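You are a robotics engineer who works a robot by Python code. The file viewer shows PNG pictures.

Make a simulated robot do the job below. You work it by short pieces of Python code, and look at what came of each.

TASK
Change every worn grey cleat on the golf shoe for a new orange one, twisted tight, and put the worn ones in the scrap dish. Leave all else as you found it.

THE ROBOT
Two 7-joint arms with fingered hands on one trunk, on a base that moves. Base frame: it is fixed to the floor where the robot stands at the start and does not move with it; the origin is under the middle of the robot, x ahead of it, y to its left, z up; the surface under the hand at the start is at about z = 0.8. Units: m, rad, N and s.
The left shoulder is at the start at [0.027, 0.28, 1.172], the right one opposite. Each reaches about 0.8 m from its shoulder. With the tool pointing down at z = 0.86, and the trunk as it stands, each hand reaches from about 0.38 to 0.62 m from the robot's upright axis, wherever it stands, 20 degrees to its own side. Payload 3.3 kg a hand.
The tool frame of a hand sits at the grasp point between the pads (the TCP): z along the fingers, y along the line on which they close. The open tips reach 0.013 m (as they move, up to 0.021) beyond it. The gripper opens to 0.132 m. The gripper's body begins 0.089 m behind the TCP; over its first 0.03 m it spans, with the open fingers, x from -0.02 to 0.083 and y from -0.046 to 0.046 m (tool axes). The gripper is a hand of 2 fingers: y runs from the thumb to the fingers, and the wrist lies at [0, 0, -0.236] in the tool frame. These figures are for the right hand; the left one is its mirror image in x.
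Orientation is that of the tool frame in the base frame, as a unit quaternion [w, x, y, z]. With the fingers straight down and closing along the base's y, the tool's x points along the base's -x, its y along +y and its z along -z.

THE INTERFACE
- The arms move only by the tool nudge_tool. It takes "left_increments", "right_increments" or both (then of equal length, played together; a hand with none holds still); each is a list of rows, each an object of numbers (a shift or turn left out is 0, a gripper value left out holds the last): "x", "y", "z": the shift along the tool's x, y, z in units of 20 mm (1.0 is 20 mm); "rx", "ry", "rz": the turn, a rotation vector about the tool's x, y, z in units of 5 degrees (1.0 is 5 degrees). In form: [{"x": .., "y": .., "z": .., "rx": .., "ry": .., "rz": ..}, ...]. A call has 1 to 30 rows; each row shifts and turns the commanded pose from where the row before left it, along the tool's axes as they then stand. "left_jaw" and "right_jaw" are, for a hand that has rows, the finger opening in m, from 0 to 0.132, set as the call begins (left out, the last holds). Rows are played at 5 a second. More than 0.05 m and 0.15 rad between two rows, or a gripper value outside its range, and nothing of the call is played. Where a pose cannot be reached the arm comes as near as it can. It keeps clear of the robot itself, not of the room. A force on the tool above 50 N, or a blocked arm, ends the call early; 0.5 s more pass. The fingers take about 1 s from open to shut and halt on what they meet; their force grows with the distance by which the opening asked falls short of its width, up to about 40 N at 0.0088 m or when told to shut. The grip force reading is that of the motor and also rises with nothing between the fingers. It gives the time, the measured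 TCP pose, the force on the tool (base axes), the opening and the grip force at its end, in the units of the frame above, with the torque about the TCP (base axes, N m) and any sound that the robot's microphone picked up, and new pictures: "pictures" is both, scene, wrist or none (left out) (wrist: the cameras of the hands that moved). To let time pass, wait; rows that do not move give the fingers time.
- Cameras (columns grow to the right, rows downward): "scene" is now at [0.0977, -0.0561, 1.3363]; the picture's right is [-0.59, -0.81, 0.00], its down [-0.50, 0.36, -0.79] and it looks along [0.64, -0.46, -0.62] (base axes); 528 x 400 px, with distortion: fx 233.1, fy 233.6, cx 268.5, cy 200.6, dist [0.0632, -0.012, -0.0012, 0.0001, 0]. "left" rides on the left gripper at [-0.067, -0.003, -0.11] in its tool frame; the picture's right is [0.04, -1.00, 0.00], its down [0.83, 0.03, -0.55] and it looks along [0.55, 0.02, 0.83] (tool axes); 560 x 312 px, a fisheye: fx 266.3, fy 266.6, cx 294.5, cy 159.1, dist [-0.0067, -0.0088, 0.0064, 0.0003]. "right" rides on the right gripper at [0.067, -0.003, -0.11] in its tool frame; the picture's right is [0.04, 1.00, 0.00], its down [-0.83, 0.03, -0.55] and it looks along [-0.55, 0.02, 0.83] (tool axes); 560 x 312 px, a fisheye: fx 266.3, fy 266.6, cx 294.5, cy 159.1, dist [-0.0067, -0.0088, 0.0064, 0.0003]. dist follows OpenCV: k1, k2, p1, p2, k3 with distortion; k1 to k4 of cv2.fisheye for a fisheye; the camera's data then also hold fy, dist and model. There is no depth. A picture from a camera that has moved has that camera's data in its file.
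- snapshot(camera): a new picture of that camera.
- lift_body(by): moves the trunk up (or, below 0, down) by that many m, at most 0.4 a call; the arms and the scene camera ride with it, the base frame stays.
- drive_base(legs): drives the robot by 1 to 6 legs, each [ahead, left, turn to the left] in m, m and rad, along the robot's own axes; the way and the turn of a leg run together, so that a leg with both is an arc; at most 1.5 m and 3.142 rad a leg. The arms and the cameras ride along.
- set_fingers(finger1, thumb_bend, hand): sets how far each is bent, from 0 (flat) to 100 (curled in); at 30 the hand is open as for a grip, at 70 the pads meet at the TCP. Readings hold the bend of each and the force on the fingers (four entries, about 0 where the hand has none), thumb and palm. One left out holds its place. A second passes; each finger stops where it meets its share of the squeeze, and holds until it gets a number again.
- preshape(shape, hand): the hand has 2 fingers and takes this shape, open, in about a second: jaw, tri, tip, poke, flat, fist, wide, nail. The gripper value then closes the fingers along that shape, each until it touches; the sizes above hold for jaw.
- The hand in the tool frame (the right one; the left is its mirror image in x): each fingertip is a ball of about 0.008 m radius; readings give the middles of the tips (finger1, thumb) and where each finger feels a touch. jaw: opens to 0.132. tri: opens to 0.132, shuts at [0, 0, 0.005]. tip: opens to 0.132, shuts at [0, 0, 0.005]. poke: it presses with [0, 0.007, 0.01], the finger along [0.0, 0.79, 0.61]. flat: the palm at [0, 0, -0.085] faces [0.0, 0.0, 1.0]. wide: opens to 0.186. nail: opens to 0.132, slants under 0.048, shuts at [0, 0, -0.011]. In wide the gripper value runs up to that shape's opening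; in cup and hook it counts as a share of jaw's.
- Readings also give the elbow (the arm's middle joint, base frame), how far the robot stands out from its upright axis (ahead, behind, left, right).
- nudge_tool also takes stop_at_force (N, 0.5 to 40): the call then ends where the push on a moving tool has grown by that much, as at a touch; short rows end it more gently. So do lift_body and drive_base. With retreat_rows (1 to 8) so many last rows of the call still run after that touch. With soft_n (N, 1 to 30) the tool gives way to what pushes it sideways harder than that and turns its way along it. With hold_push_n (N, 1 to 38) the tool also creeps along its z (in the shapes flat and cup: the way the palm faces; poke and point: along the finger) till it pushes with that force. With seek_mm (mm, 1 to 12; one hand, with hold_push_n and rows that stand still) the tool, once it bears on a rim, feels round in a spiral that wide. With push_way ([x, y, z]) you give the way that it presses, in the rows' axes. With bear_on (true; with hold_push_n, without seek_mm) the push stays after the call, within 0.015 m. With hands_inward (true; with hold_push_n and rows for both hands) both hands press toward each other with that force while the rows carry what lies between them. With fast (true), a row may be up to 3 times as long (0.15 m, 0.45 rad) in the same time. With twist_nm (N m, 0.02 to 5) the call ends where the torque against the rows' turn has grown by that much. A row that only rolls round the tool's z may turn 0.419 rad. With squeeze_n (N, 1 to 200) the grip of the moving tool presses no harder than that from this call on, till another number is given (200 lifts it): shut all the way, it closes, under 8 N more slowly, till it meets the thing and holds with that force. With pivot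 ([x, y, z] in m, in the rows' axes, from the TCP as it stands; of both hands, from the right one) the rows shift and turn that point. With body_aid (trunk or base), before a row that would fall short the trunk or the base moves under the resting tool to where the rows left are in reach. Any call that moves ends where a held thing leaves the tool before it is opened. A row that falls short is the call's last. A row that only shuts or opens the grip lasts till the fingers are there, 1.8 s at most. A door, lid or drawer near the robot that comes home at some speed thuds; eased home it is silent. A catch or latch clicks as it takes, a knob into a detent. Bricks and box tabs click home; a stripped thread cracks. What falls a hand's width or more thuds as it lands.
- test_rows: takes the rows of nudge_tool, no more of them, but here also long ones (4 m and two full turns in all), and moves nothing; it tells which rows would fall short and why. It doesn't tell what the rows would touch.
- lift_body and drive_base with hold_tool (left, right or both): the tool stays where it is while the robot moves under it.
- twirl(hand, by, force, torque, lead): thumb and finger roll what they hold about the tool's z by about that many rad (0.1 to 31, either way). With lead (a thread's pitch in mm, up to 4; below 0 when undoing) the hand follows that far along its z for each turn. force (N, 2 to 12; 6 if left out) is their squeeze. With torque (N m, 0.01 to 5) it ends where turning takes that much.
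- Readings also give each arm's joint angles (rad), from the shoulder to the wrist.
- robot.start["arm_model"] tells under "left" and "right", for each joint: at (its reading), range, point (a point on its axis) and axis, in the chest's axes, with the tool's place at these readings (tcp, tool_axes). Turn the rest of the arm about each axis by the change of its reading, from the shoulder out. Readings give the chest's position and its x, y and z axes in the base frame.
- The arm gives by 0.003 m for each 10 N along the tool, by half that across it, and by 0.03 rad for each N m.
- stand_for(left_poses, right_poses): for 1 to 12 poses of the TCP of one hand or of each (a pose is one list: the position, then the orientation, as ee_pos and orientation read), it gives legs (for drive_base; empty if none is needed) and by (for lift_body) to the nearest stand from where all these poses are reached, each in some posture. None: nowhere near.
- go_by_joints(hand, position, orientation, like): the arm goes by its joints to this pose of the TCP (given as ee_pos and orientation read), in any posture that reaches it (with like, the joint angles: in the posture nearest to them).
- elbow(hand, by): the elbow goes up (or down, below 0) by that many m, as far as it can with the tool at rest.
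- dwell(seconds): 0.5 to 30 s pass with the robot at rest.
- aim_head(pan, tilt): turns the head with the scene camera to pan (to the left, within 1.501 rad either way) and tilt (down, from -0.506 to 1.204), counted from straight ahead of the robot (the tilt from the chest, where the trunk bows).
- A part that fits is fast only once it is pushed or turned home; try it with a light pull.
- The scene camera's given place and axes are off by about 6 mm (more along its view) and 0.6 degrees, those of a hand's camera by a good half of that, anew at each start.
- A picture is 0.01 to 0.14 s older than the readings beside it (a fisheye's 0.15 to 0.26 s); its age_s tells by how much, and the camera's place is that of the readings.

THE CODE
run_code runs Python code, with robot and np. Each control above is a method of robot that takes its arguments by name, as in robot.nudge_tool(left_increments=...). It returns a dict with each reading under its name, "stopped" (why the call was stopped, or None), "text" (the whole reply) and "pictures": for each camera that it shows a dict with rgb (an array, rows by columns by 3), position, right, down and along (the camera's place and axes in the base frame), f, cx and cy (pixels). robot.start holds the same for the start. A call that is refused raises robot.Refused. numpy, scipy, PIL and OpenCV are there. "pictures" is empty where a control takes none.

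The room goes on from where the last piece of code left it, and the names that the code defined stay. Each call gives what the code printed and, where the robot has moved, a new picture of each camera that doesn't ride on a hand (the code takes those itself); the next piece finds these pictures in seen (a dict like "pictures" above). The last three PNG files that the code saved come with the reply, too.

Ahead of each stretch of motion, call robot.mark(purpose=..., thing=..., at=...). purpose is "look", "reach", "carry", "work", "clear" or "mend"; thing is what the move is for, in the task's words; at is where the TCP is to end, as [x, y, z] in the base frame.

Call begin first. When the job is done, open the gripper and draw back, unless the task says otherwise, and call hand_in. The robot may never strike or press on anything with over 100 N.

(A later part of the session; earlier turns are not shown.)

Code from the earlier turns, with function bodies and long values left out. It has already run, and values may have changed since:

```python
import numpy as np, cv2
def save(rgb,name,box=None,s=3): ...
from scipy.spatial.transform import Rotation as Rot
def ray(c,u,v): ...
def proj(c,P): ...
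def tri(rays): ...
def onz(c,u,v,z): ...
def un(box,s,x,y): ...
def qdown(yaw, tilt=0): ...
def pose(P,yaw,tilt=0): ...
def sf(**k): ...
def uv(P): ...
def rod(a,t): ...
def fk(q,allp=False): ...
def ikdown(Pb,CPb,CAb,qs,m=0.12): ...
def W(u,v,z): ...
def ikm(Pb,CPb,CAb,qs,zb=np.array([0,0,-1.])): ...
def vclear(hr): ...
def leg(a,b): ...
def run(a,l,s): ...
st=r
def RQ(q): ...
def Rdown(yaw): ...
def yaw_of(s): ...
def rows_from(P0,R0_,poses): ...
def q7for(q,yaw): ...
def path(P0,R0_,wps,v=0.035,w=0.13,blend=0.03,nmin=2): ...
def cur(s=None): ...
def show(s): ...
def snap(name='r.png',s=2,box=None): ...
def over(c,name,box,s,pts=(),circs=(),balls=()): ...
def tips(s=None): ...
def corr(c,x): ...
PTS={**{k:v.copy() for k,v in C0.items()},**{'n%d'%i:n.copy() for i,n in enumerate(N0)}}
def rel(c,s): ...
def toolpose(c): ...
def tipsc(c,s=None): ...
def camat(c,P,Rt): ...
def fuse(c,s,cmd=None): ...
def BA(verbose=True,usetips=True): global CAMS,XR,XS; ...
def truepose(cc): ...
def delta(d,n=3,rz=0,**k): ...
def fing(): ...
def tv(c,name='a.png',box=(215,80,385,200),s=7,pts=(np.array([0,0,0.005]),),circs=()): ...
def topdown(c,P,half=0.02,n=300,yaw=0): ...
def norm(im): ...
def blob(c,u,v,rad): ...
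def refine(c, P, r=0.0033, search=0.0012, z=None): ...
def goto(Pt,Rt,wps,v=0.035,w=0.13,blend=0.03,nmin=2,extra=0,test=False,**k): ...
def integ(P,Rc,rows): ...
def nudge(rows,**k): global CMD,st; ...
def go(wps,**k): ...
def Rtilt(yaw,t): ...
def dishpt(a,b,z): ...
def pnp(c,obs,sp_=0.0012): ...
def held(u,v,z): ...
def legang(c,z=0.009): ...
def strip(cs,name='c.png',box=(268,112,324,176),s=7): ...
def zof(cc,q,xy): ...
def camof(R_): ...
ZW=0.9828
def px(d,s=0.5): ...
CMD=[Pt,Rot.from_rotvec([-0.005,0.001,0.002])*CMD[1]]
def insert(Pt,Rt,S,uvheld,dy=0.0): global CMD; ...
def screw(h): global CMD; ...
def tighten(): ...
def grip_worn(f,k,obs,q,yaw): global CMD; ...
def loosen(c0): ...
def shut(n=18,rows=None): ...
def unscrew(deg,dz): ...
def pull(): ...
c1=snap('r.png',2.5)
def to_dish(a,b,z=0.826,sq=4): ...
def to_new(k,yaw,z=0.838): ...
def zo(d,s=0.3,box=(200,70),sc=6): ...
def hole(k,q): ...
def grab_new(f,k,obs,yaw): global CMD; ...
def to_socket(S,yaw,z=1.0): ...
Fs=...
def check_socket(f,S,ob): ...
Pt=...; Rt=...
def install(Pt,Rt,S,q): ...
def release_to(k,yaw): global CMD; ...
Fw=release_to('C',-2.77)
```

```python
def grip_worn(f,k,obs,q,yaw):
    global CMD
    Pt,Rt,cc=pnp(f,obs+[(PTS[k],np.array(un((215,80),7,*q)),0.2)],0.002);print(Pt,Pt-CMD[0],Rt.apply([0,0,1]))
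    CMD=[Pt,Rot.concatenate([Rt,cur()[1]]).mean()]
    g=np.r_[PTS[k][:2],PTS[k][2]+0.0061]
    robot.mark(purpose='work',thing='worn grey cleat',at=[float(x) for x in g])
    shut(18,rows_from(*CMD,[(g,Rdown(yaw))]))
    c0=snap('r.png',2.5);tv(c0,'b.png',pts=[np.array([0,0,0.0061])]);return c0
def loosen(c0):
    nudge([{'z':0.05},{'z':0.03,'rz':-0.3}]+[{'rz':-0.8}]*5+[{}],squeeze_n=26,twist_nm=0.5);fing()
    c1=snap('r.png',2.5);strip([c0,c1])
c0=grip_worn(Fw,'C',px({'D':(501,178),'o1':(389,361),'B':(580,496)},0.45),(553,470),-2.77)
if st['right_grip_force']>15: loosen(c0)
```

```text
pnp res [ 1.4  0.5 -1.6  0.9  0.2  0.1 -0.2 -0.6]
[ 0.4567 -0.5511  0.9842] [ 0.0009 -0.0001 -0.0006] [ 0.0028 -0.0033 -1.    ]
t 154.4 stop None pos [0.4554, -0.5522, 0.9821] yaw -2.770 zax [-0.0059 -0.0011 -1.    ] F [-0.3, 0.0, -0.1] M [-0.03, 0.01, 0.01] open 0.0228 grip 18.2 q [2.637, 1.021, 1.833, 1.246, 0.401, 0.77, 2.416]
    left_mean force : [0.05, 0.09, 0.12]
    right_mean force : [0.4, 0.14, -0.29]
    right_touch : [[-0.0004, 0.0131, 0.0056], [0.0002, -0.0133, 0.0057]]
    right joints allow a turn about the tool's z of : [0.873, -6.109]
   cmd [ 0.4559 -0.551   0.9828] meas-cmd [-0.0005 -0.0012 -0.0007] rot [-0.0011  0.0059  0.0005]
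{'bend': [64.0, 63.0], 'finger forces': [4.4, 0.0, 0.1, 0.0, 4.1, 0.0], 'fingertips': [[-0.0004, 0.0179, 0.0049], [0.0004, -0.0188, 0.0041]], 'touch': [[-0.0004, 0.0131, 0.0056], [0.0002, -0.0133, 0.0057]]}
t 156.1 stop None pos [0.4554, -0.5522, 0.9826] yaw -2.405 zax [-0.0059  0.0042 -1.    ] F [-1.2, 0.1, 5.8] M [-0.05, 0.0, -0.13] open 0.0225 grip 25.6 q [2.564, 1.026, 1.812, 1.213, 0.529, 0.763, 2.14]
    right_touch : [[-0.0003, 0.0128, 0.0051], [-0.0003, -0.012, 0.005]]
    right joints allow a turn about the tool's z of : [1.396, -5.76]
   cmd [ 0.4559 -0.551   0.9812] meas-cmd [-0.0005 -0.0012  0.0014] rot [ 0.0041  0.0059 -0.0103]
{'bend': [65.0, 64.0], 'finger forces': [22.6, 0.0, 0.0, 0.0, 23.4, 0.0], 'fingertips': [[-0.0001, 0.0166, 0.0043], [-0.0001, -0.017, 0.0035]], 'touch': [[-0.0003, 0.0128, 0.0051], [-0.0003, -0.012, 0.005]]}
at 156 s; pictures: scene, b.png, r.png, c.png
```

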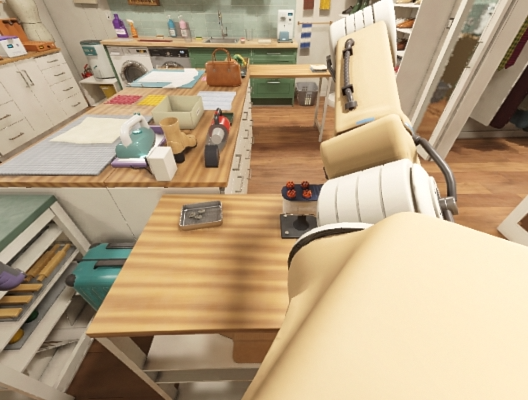

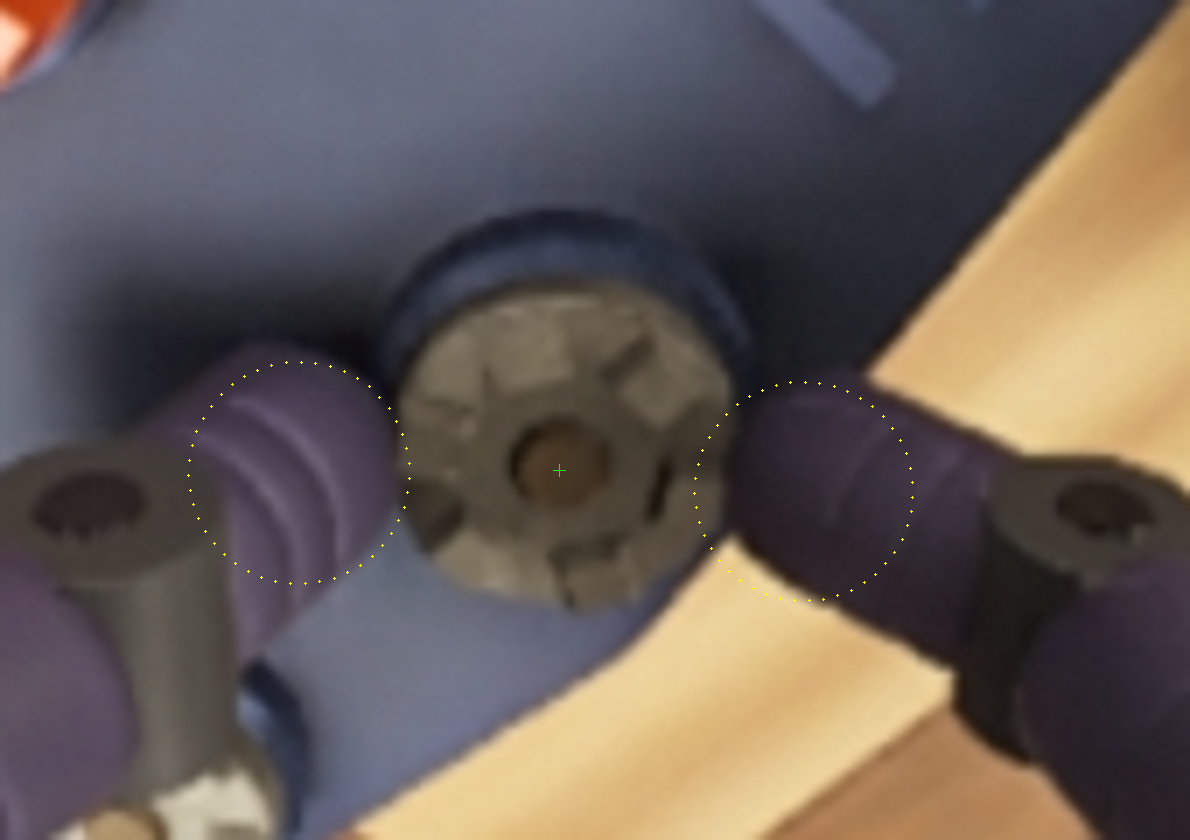

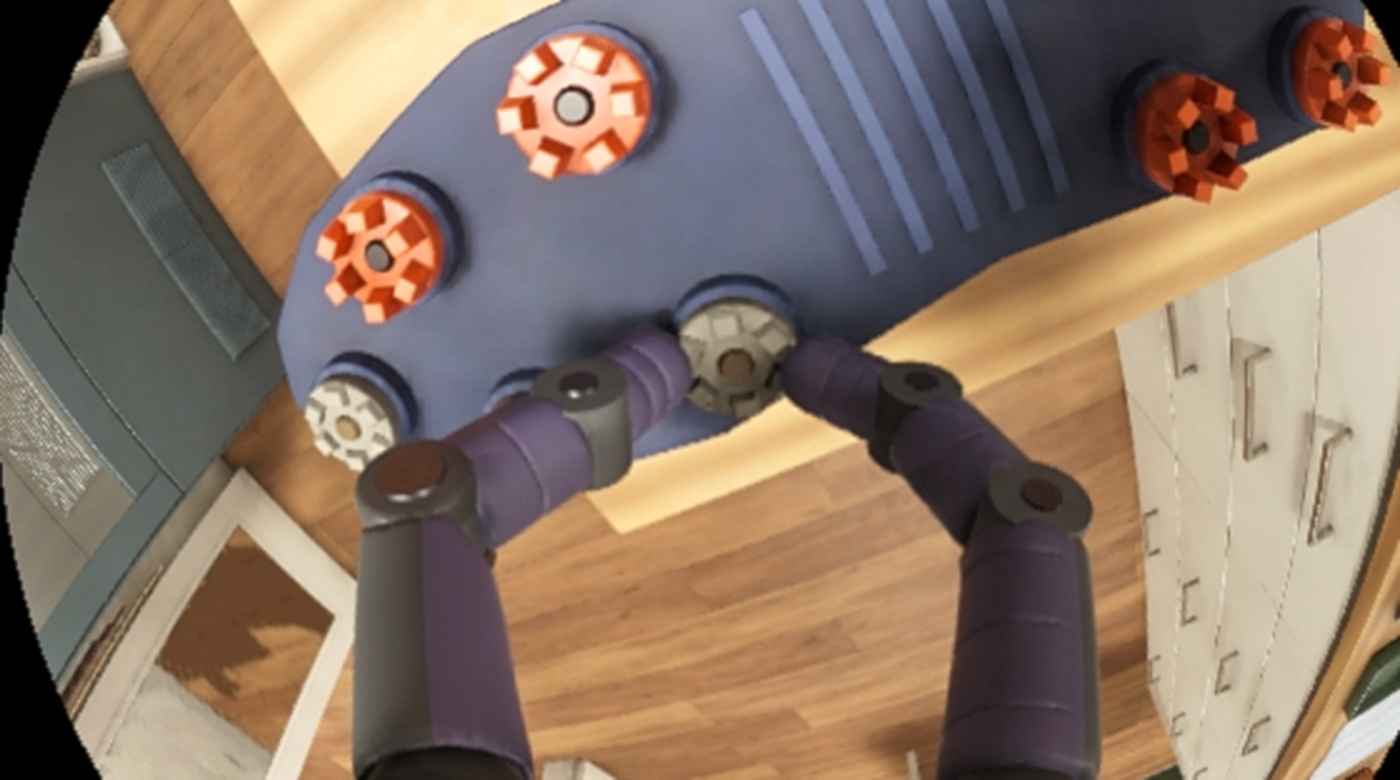

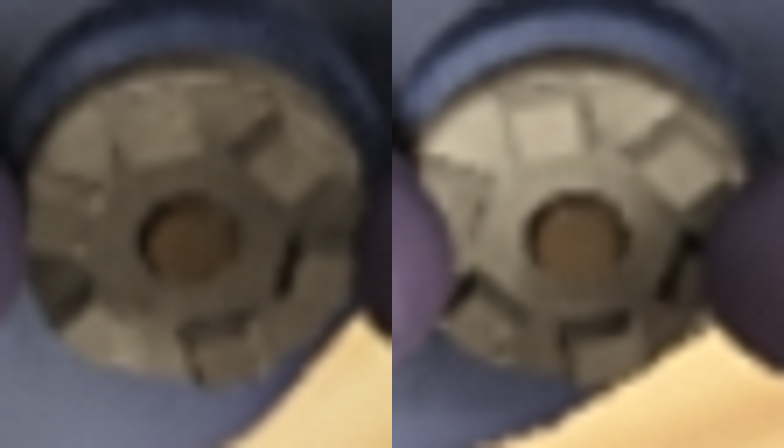

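```python
def unscrew(deg,dz):
    n=int(np.ceil((deg-30)/17.5));rows=[{'rz':-1.5,'z':-dz/0.02/2},{'rz':-2.5,'z':-dz/0.02/2}]+[{'rz':-(deg-30)/5/n}]*n+[{'rz':-2}]
    nudge(rows,squeeze_n=6,twist_nm=0.2)
    c0=snap('r.png',2.5)
    nudge([{}],squeeze_n=1.5);fing()
    c=snap('r.png',2.5);tv(c,'b.png',pts=[np.array([0,0,0.004])]);strip([c1 if False else c0,c])
unscrew(272,0.0014)
```

```text
t 159.9 stop None pos [0.4547, -0.5529, 0.9848] yaw 2.353 zax [-0.0011  0.0026 -1.    ] F [1.2, -0.6, 5.4] M [0.0, 0.0, -0.01] open 0.0217 grip 6.6 q [2.112, 1.075, 1.658, 0.958, 1.234, 0.52, -2.112]
    right_touch : [[-0.0001, 0.0121, 0.0059], [0.0003, -0.013, 0.0061]]
    right joints allow a turn about the tool's z of : [6.109, -1.047]
   cmd [ 0.4559 -0.551   0.9826] meas-cmd [-0.0012 -0.0019  0.0022] rot [0.0026 0.0011 0.0005]
t 160.6 stop None pos [0.4548, -0.5526, 0.9847] yaw 2.353 zax [-0.0011  0.0026 -1.    ] F [0.5, 0.3, 4.0] M [0.06, -0.02, -0.01] open 0.0226 grip 2.0 q [2.11, 1.075, 1.658, 0.962, 1.232, 0.518, -2.114]
    left_mean force : [-0.04, -0.26, -0.16]
    right_mean force : [0.85, 0.47, 4.85]
    right_touch : [[-0.0005, 0.0112, 0.0047], [-0.0003, -0.0122, 0.0057]]
    right joints allow a turn about the tool's z of : [6.109, -1.047]
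   cmd [ 0.4559 -0.551   0.9826] meas-cmd [-0.0011 -0.0016  0.0021] rot [0.0026 0.0011 0.0005]
{'bend': [64.0, 63.0], 'finger forces': [2.9, 0.0, 0.1, 0.0, 4.2, 0.0], 'fingertips': [[0.0003, 0.0189, 0.0053], [0.0004, -0.0194, 0.005]], 'touch': [[-0.0005, 0.0112, 0.0047], [-0.0003, -0.0122, 0.0057]]}
at 161 s; pictures: scene, r.png, b.png, c.png
```

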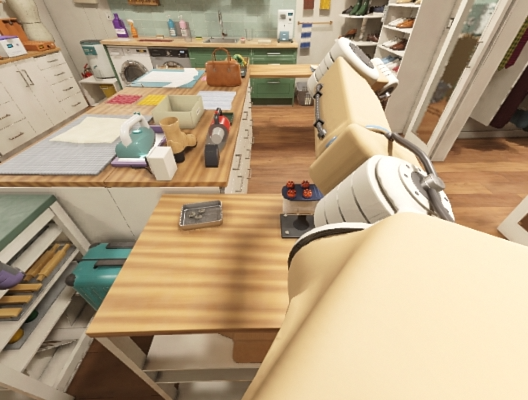

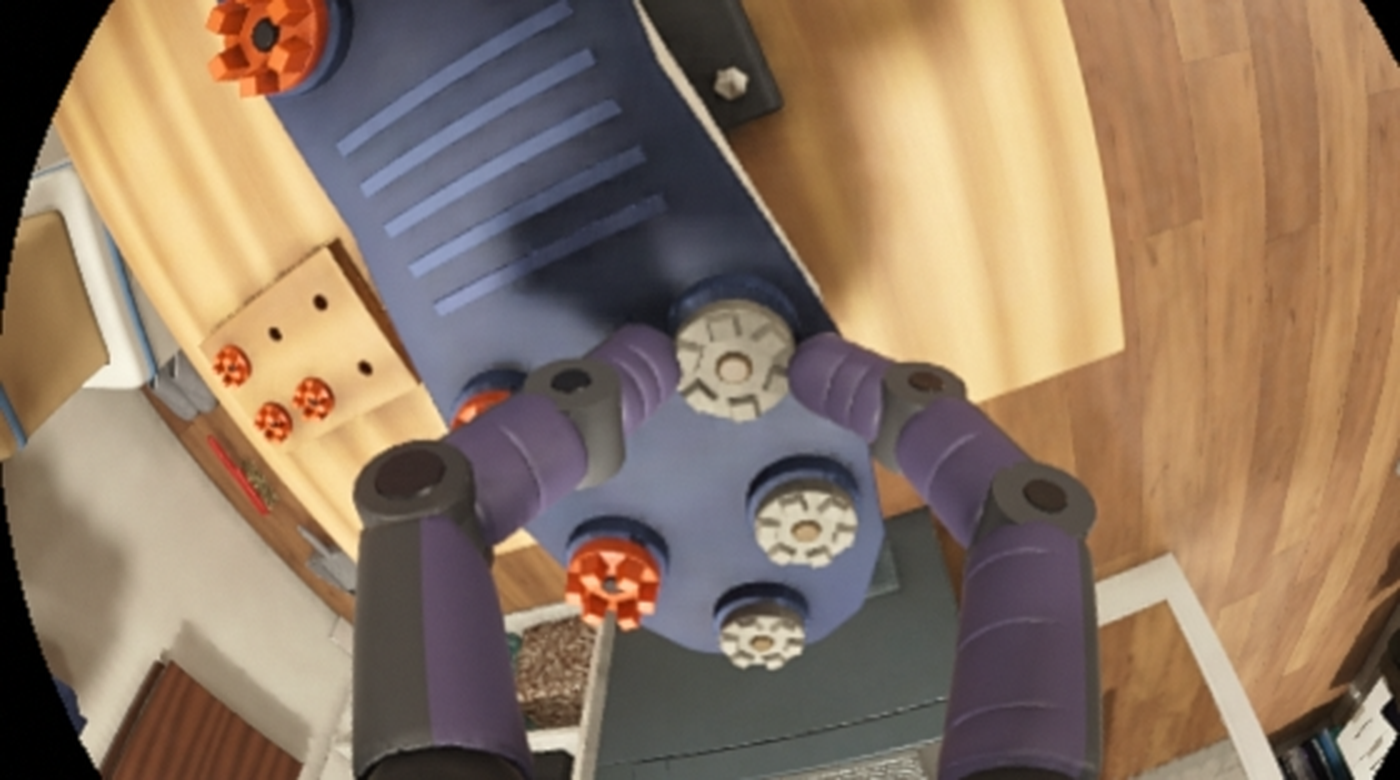

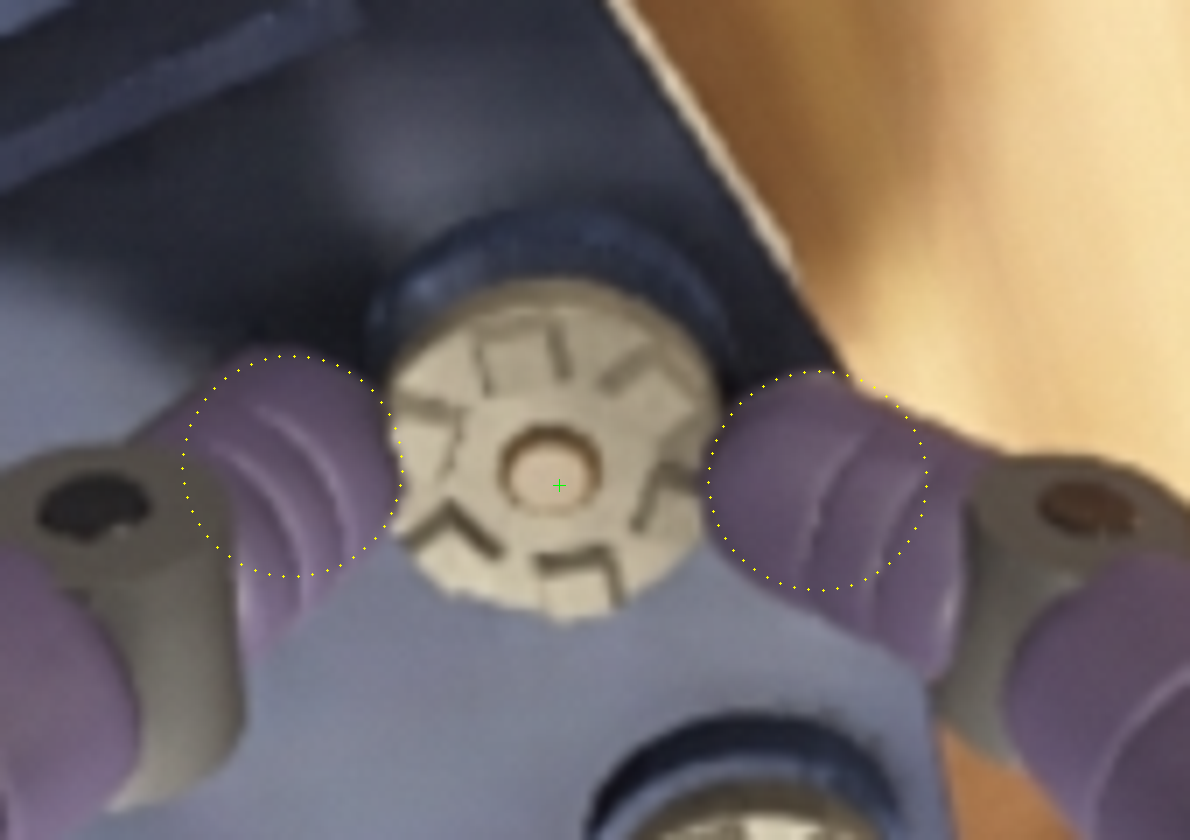

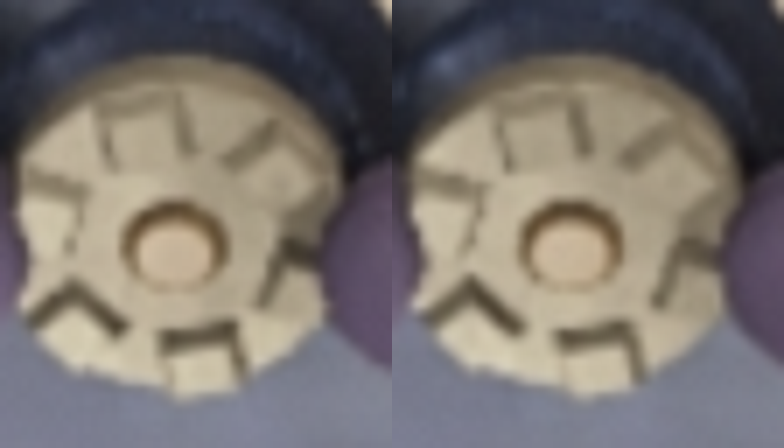

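```python
def settle_pull():
    nudge([{'z':0.02}],right_jaw=0.0265)
    nudge([{},{}],right_jaw=0.0,squeeze_n=15)
    c=snap('r.png',2.5);tv(c,'b.png',pts=[np.array([0,0,0.004])])
    nudge([{'z':-0.05},{'z':-0.1}]+[{'z':-0.14}]*3,stop_at_force=14);fing()
    c=snap('r.png',2.5);tv(c,pts=[np.array([0,0,0.004])])
settle_pull()
```

```text
t 162.1 stop None pos [0.4557, -0.5523, 0.9812] yaw 2.351 zax [-0.0022  0.0052 -1.    ] F [0.4, 0.0, -0.1] M [0.01, 0.02, -0.01] open 0.0251 grip 0.1 q [2.103, 1.075, 1.663, 0.965, 1.23, 0.513, -2.115]
    right_touch : [None, [-0.0003, -0.0126, 0.0056]]
    right joints allow a turn about the tool's z of : [6.109, -1.047]
   cmd [ 0.4559 -0.551   0.9822] meas-cmd [-0.0002 -0.0013 -0.001 ] rot [ 0.0052  0.0022 -0.0013]
t 163.2 stop None pos [0.4559, -0.5523, 0.9814] yaw 2.351 zax [-0.0022  0.0052 -1.    ] F [0.2, 0.8, -0.1] M [0.01, -0.02, -0.01] open 0.0212 grip 15.2 q [2.103, 1.073, 1.663, 0.965, 1.23, 0.513, -2.115]
    left_mean force : [-0.12, 0.1, 0.0]
    right_mean force : [0.26, 0.29, -0.04]
    right_touch : [[-0.0001, 0.0116, 0.0058], [-0.0001, -0.0134, 0.0046]]
    right joints allow a turn about the tool's z of : [6.109, -1.047]
   cmd [ 0.4559 -0.551   0.9822] meas-cmd [ 0.     -0.0013 -0.0008] rot [ 0.0052  0.0022 -0.0013]
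t 164.7 stop None pos [0.4542, -0.5521, 0.9945] yaw 2.351 zax [-0.0011  0.0026 -1.    ] F [-0.5, -0.1, 0.2] M [0.0, 0.03, 0.0] open 0.0212 grip 15.1 q [2.142, 1.063, 1.616, 0.965, 1.255, 0.524, -2.105]
    right_touch : [[0.0, 0.0112, 0.0046], [-0.0006, -0.0127, 0.004]]
    right joints allow a turn about the tool's z of : [6.109, -1.047]
   cmd [ 0.4559 -0.551   0.9936] meas-cmd [-0.0017 -0.0011  0.0009] rot [ 0.0026  0.0011 -0.0013]
{'bend': [65.0, 63.0], 'finger forces': [13.4, 0.0, 0.0, 0.1, 13.4, 0.0], 'fingertips': [[0.0007, 0.017, 0.0049], [-0.0003, -0.0188, 0.0042]], 'touch': [[0.0, 0.0112, 0.0046], [-0.0006, -0.0127, 0.004]]}
at 165 s; pictures: scene, b.png, r.png, a.png
```

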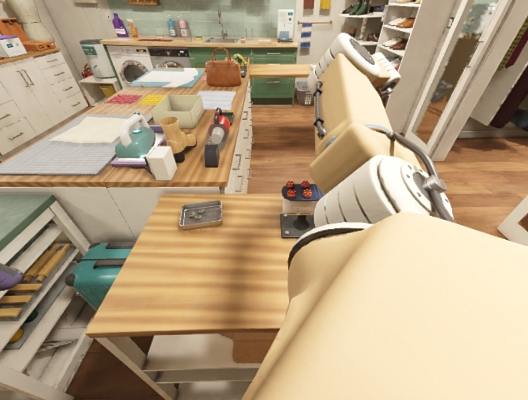

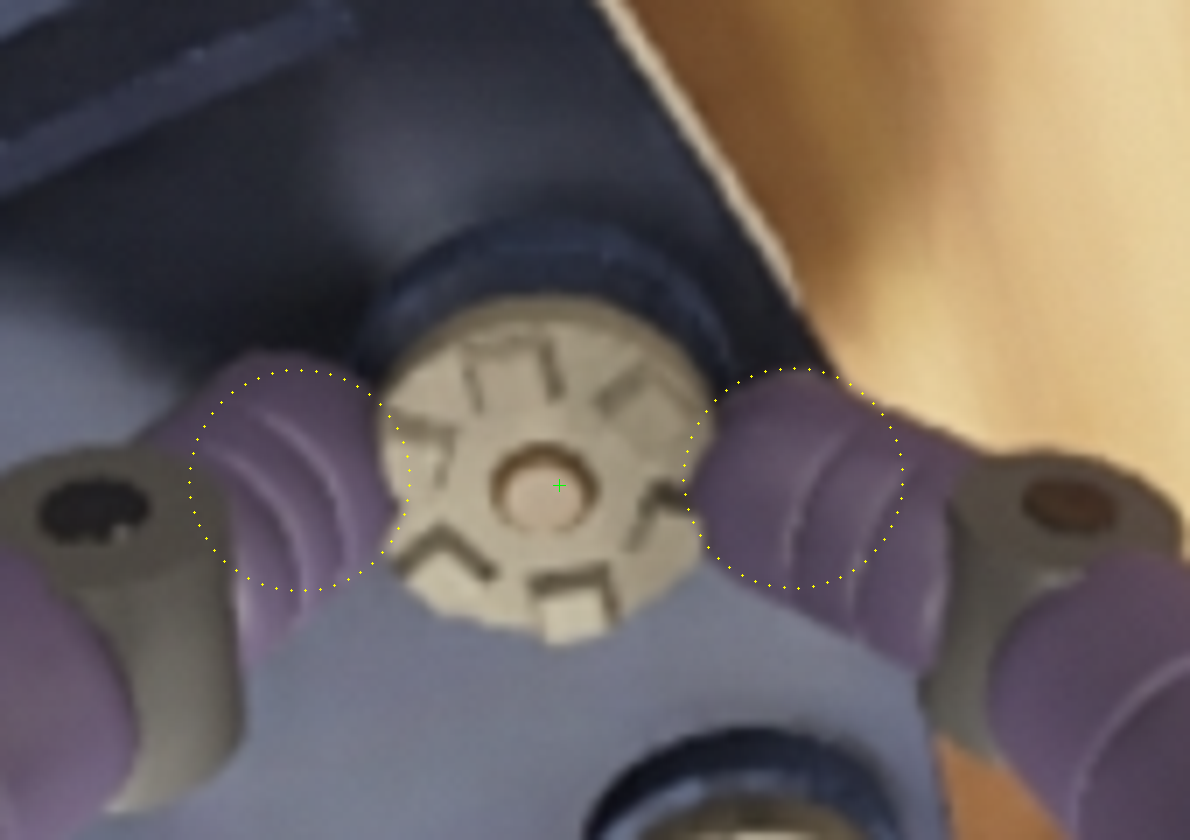

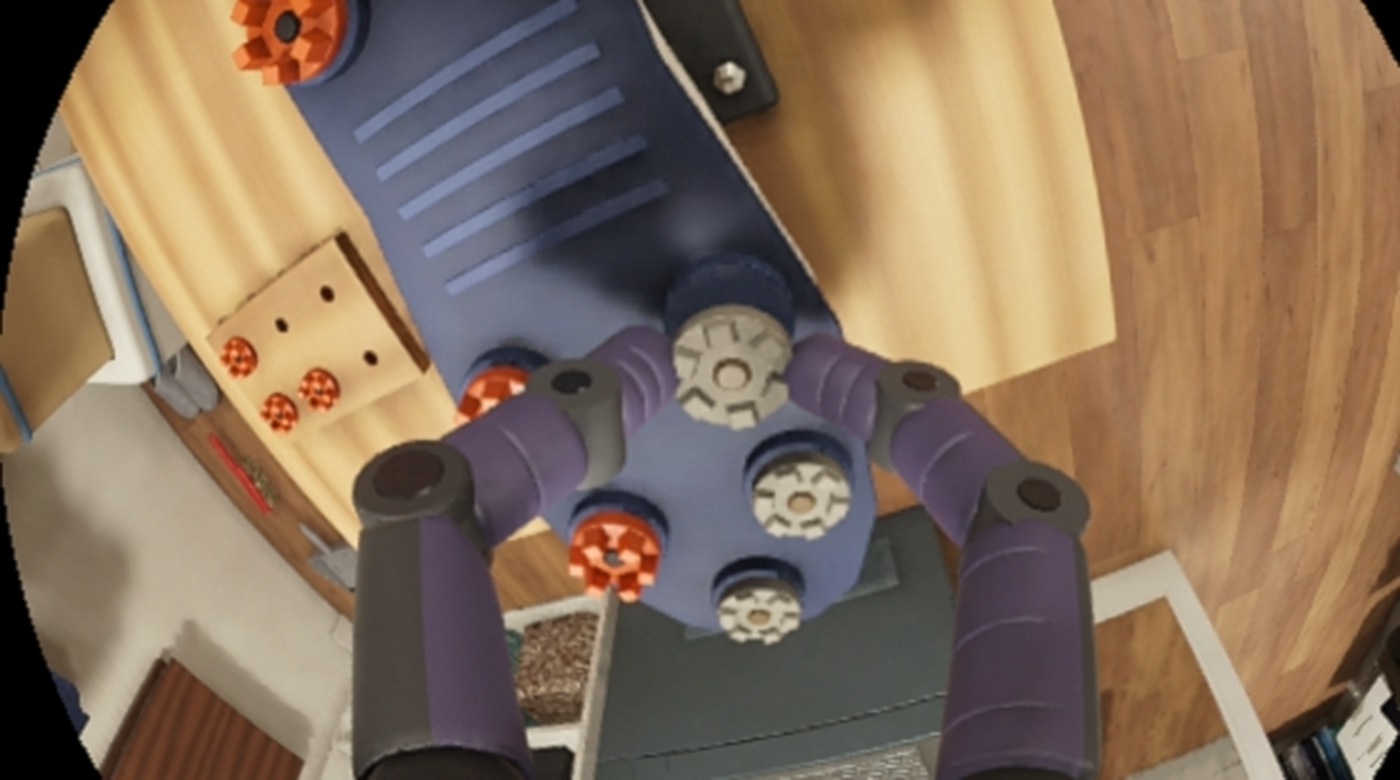

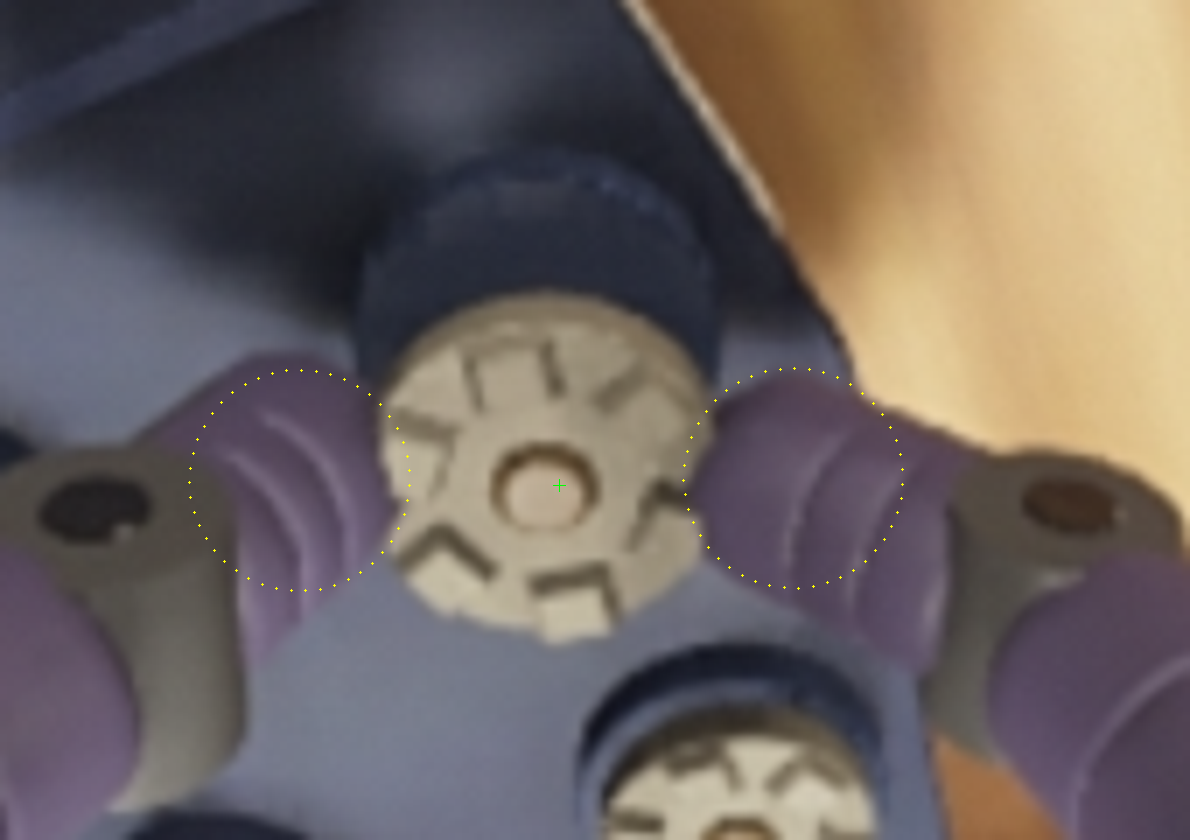

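```python
if to_dish(-0.034,-0.012,sq=12):
    Rd=snap('b.png',2)
    Fn=to_new('n1',1.997)
```

```text
t 168.4 stop None pos [0.8654, -0.7411, 0.8242] yaw 2.001 zax [ 0.2146 -0.4716 -0.8553] F [1.0, 0.3, 1.8] M [-0.01, 0.06, 0.04] open 0.0211 grip 11.9 q [1.304, 0.36, 2.178, 0.649, 0.665, -0.173, -0.805]
    right_touch : [[0.0002, 0.0117, 0.0047], [0.0001, -0.0128, 0.0043]]
    right joints allow a turn about the tool's z of : [4.014, -6.283]
   cmd [ 0.8655 -0.7408  0.826 ] meas-cmd [-0.0001 -0.0003 -0.0018] rot [0.0041 0.0038 0.0008]
t 169.8 stop None pos [0.8643, -0.7431, 0.8239] yaw 2.001 zax [ 0.2131 -0.4708 -0.8561] F [0.4, 0.6, -0.1] M [0.0, 0.04, 0.01] open 0.0397 grip 0.0 q [1.302, 0.363, 2.18, 0.642, 0.665, -0.171, -0.803]
    left_mean force : [-0.06, 0.04, -0.04]
    right_mean force : [1.04, -0.17, 0.89]
    right_touch : [[-0.0057, 0.0507, -0.0097], None]
    right joints allow a turn about the tool's z of : [4.014, -6.283]
   cmd [ 0.8655 -0.7408  0.826 ] meas-cmd [-0.0012 -0.0023 -0.0021] rot [0.0051 0.0054 0.0005]
t 175.3 stop None pos [0.54, -0.2919, 0.8374] yaw 2.001 zax [-0.0028 -0.0006 -1.    ] F [0.5, -0.7, 0.2] M [0.0, 0.02, 0.0] open 0.0361 grip 0.0 q [1.491, 1.03, 2.274, 2.154, 1.052, -0.374, -2.747]
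    left_mean force : [0.0, -0.07, 0.24]
    right_mean force : [-0.03, 0.27, 0.04]
    right joints allow a turn about the tool's z of : [5.76, -0.175]
   cmd [ 0.5399 -0.2905  0.838 ] meas-cmd [ 0.0001 -0.0014 -0.0006] rot [-0.0006  0.0028  0.0041]
at 175 s; pictures: scene, b.png, r.png, a.png
```

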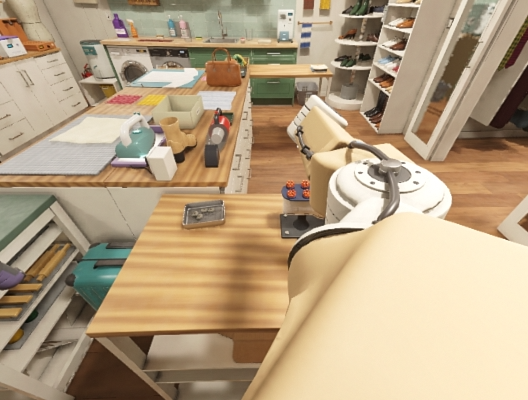

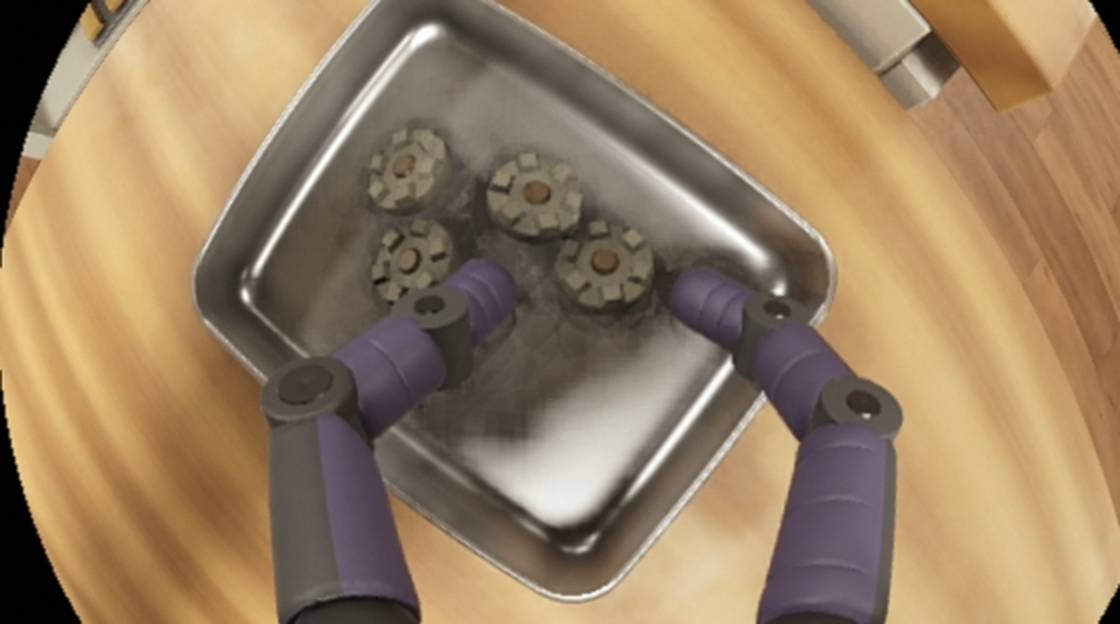

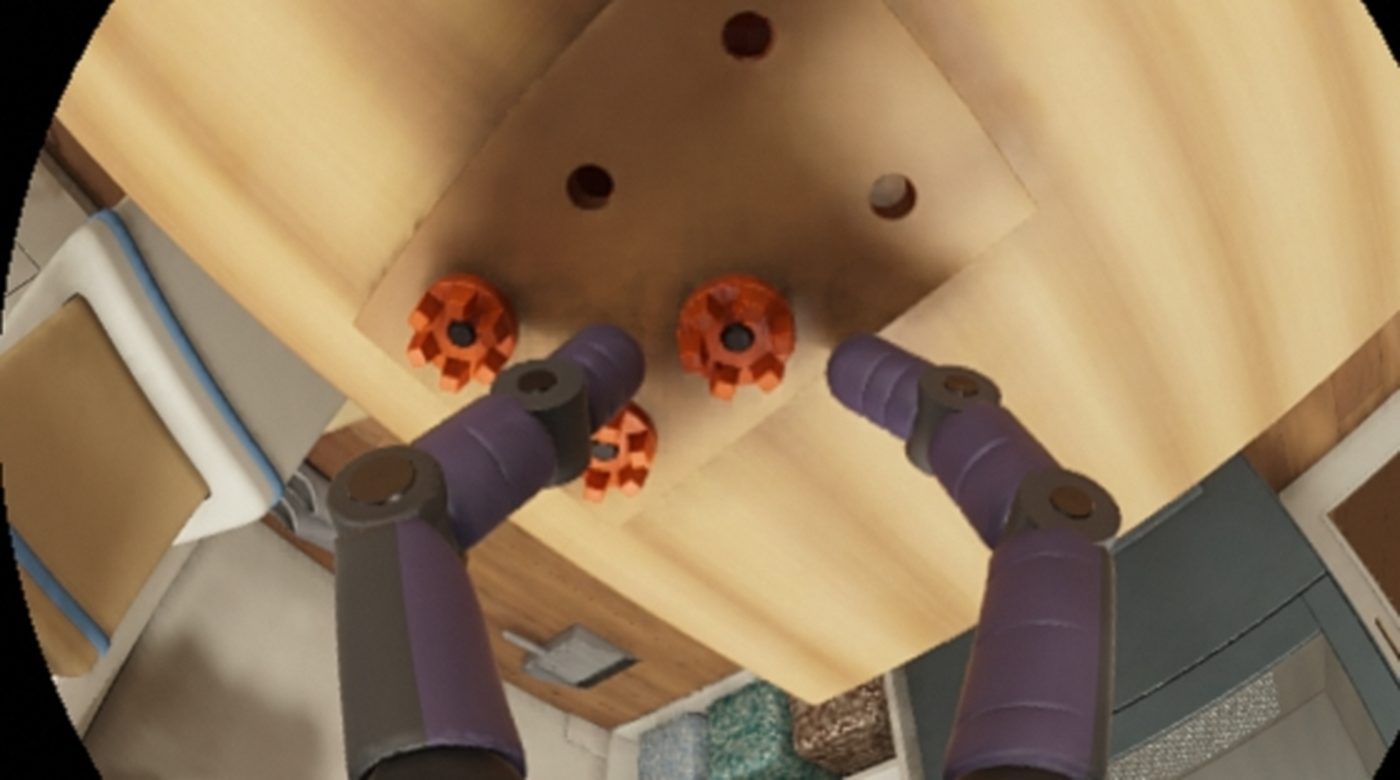

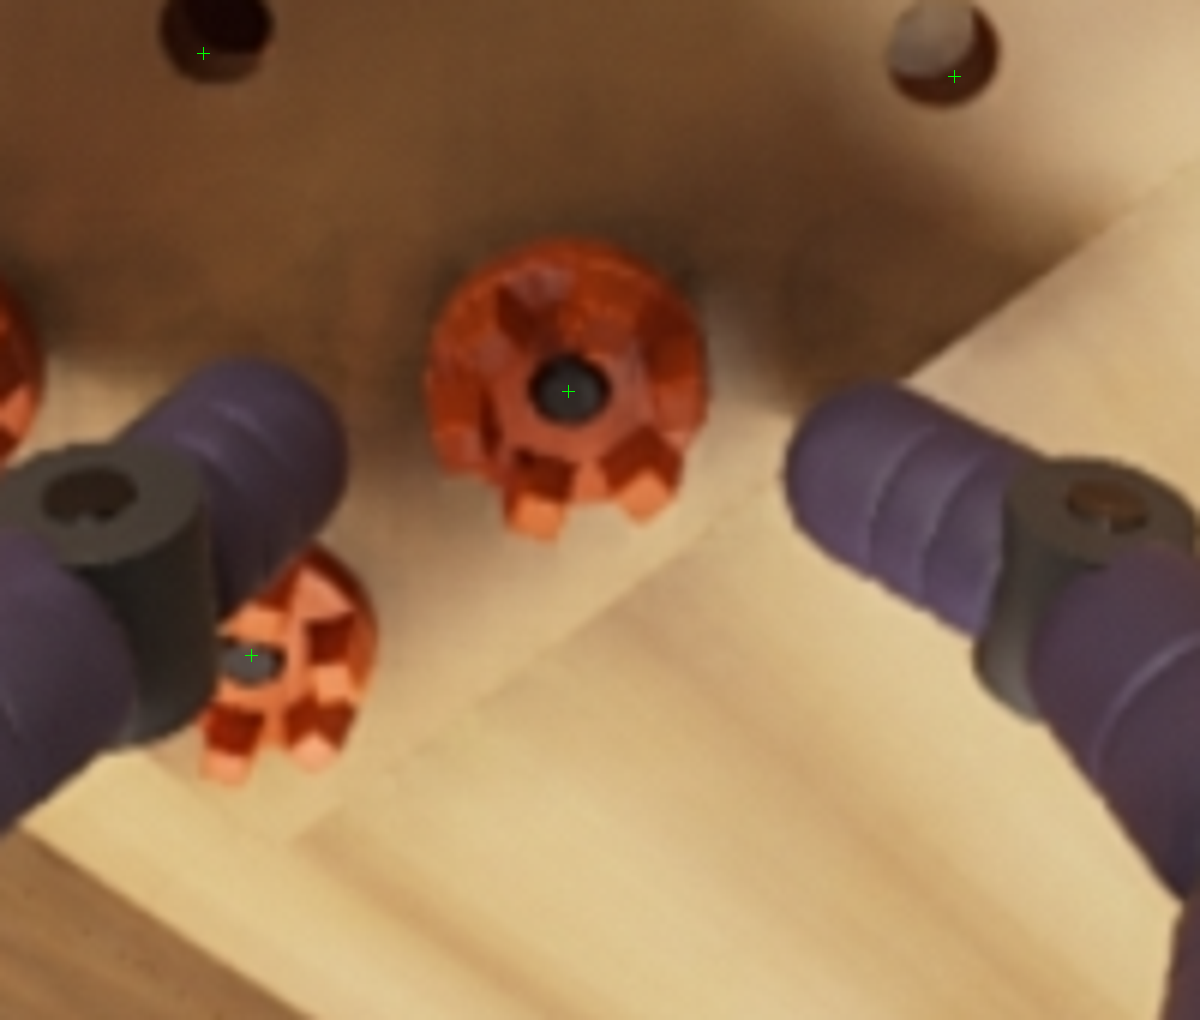

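```python
ob=zo({'n1':(569,390)},0.2)+zo({'n2':(252,662)},0.5)+px({'n5':(461,333)},0.4)+hole('n3',(748,35))+hole('n0',(892,196))+hole('n4',(590,187))
if grab_new(Fn,'n1',ob,1.997):
    Fs=to_socket(PTS['C'],2.2)
```

```text
pnp res [ 0.1 -0.4 -1.1 -1.8  0.5  1.4 -0.2 -0.   1.2  0.7 -0.8  0.5]
[ 0.5396 -0.2898  0.8365] [-0.0003  0.0007 -0.0015] [-0.0025 -0.001  -1.    ]
t 176.1 stop None pos [0.5396, -0.2917, 0.8277] yaw 2.001 zax [-0.0028 -0.0006 -1.    ] F [0.3, -0.2, 0.8] M [-0.01, 0.04, 0.01] open 0.0361 grip 0.2 q [1.47, 1.038, 2.325, 2.131, 1.018, -0.386, -2.726]
    right_touch : [[-0.0002, 0.0257, 0.015], None]
    right joints allow a turn about the tool's z of : [5.76, -0.349]
   cmd [ 0.5402 -0.2911  0.8294] meas-cmd [-0.0006 -0.0006 -0.0017] rot [-0.0006  0.0028  0.0041]
t 177.4 stop None pos [0.5396, -0.2918, 0.8276] yaw 2.001 zax [-0.0028 -0.0006 -1.    ] F [0.3, 0.1, -1.0] M [0.01, -0.02, 0.0] open 0.0207 grip 17.9 q [1.471, 1.038, 2.325, 2.131, 1.018, -0.386, -2.726]
    left_mean force : [0.06, 0.02, -0.06]
    right_mean force : [-0.11, 0.09, 0.28]
    right_touch : [[0.0005, 0.0126, 0.0053], [0.0001, -0.0119, 0.0046]]
    right joints allow a turn about the tool's z of : [5.76, -0.349]
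   cmd [ 0.5402 -0.2911  0.8294] meas-cmd [-0.0006 -0.0007 -0.0018] rot [-0.0006  0.0028  0.0041]
{'bend': [65.0, 64.0], 'finger forces': [15.1, 0.1, 0.1, 0.0, 15.3, 0.0], 'fingertips': [[0.0004, 0.0172, 0.0049], [0.0, -0.0169, 0.0041]], 'touch': [[0.0005, 0.0126, 0.0053], [0.0001, -0.0119, 0.0046]]}
t 180.9 stop None pos [0.4537, -0.5541, 0.9999] yaw 2.197 zax [ 0.0009  0.0018 -1.    ] F [0.1, 0.2, -0.6] M [-0.03, -0.04, 0.0] open 0.0205 grip 17.8 q [2.271, 1.045, 1.637, 1.025, 1.127, 0.625, -2.044]
    left_mean force : [0.06, 0.27, 0.17]
    right_mean force : [-0.49, -0.22, -0.5]
    right_touch : [[0.0004, 0.013, 0.0052], [-0.0002, -0.011, 0.0055]]
    right joints allow a turn about the tool's z of : [5.934, -1.222]
   cmd [ 0.4559 -0.551   1.    ] meas-cmd [-0.0022 -0.0031 -0.0001] rot [ 0.0018 -0.0009 -0.0027]
at 181 s; pictures: scene, b.png, r.png, a.png
```

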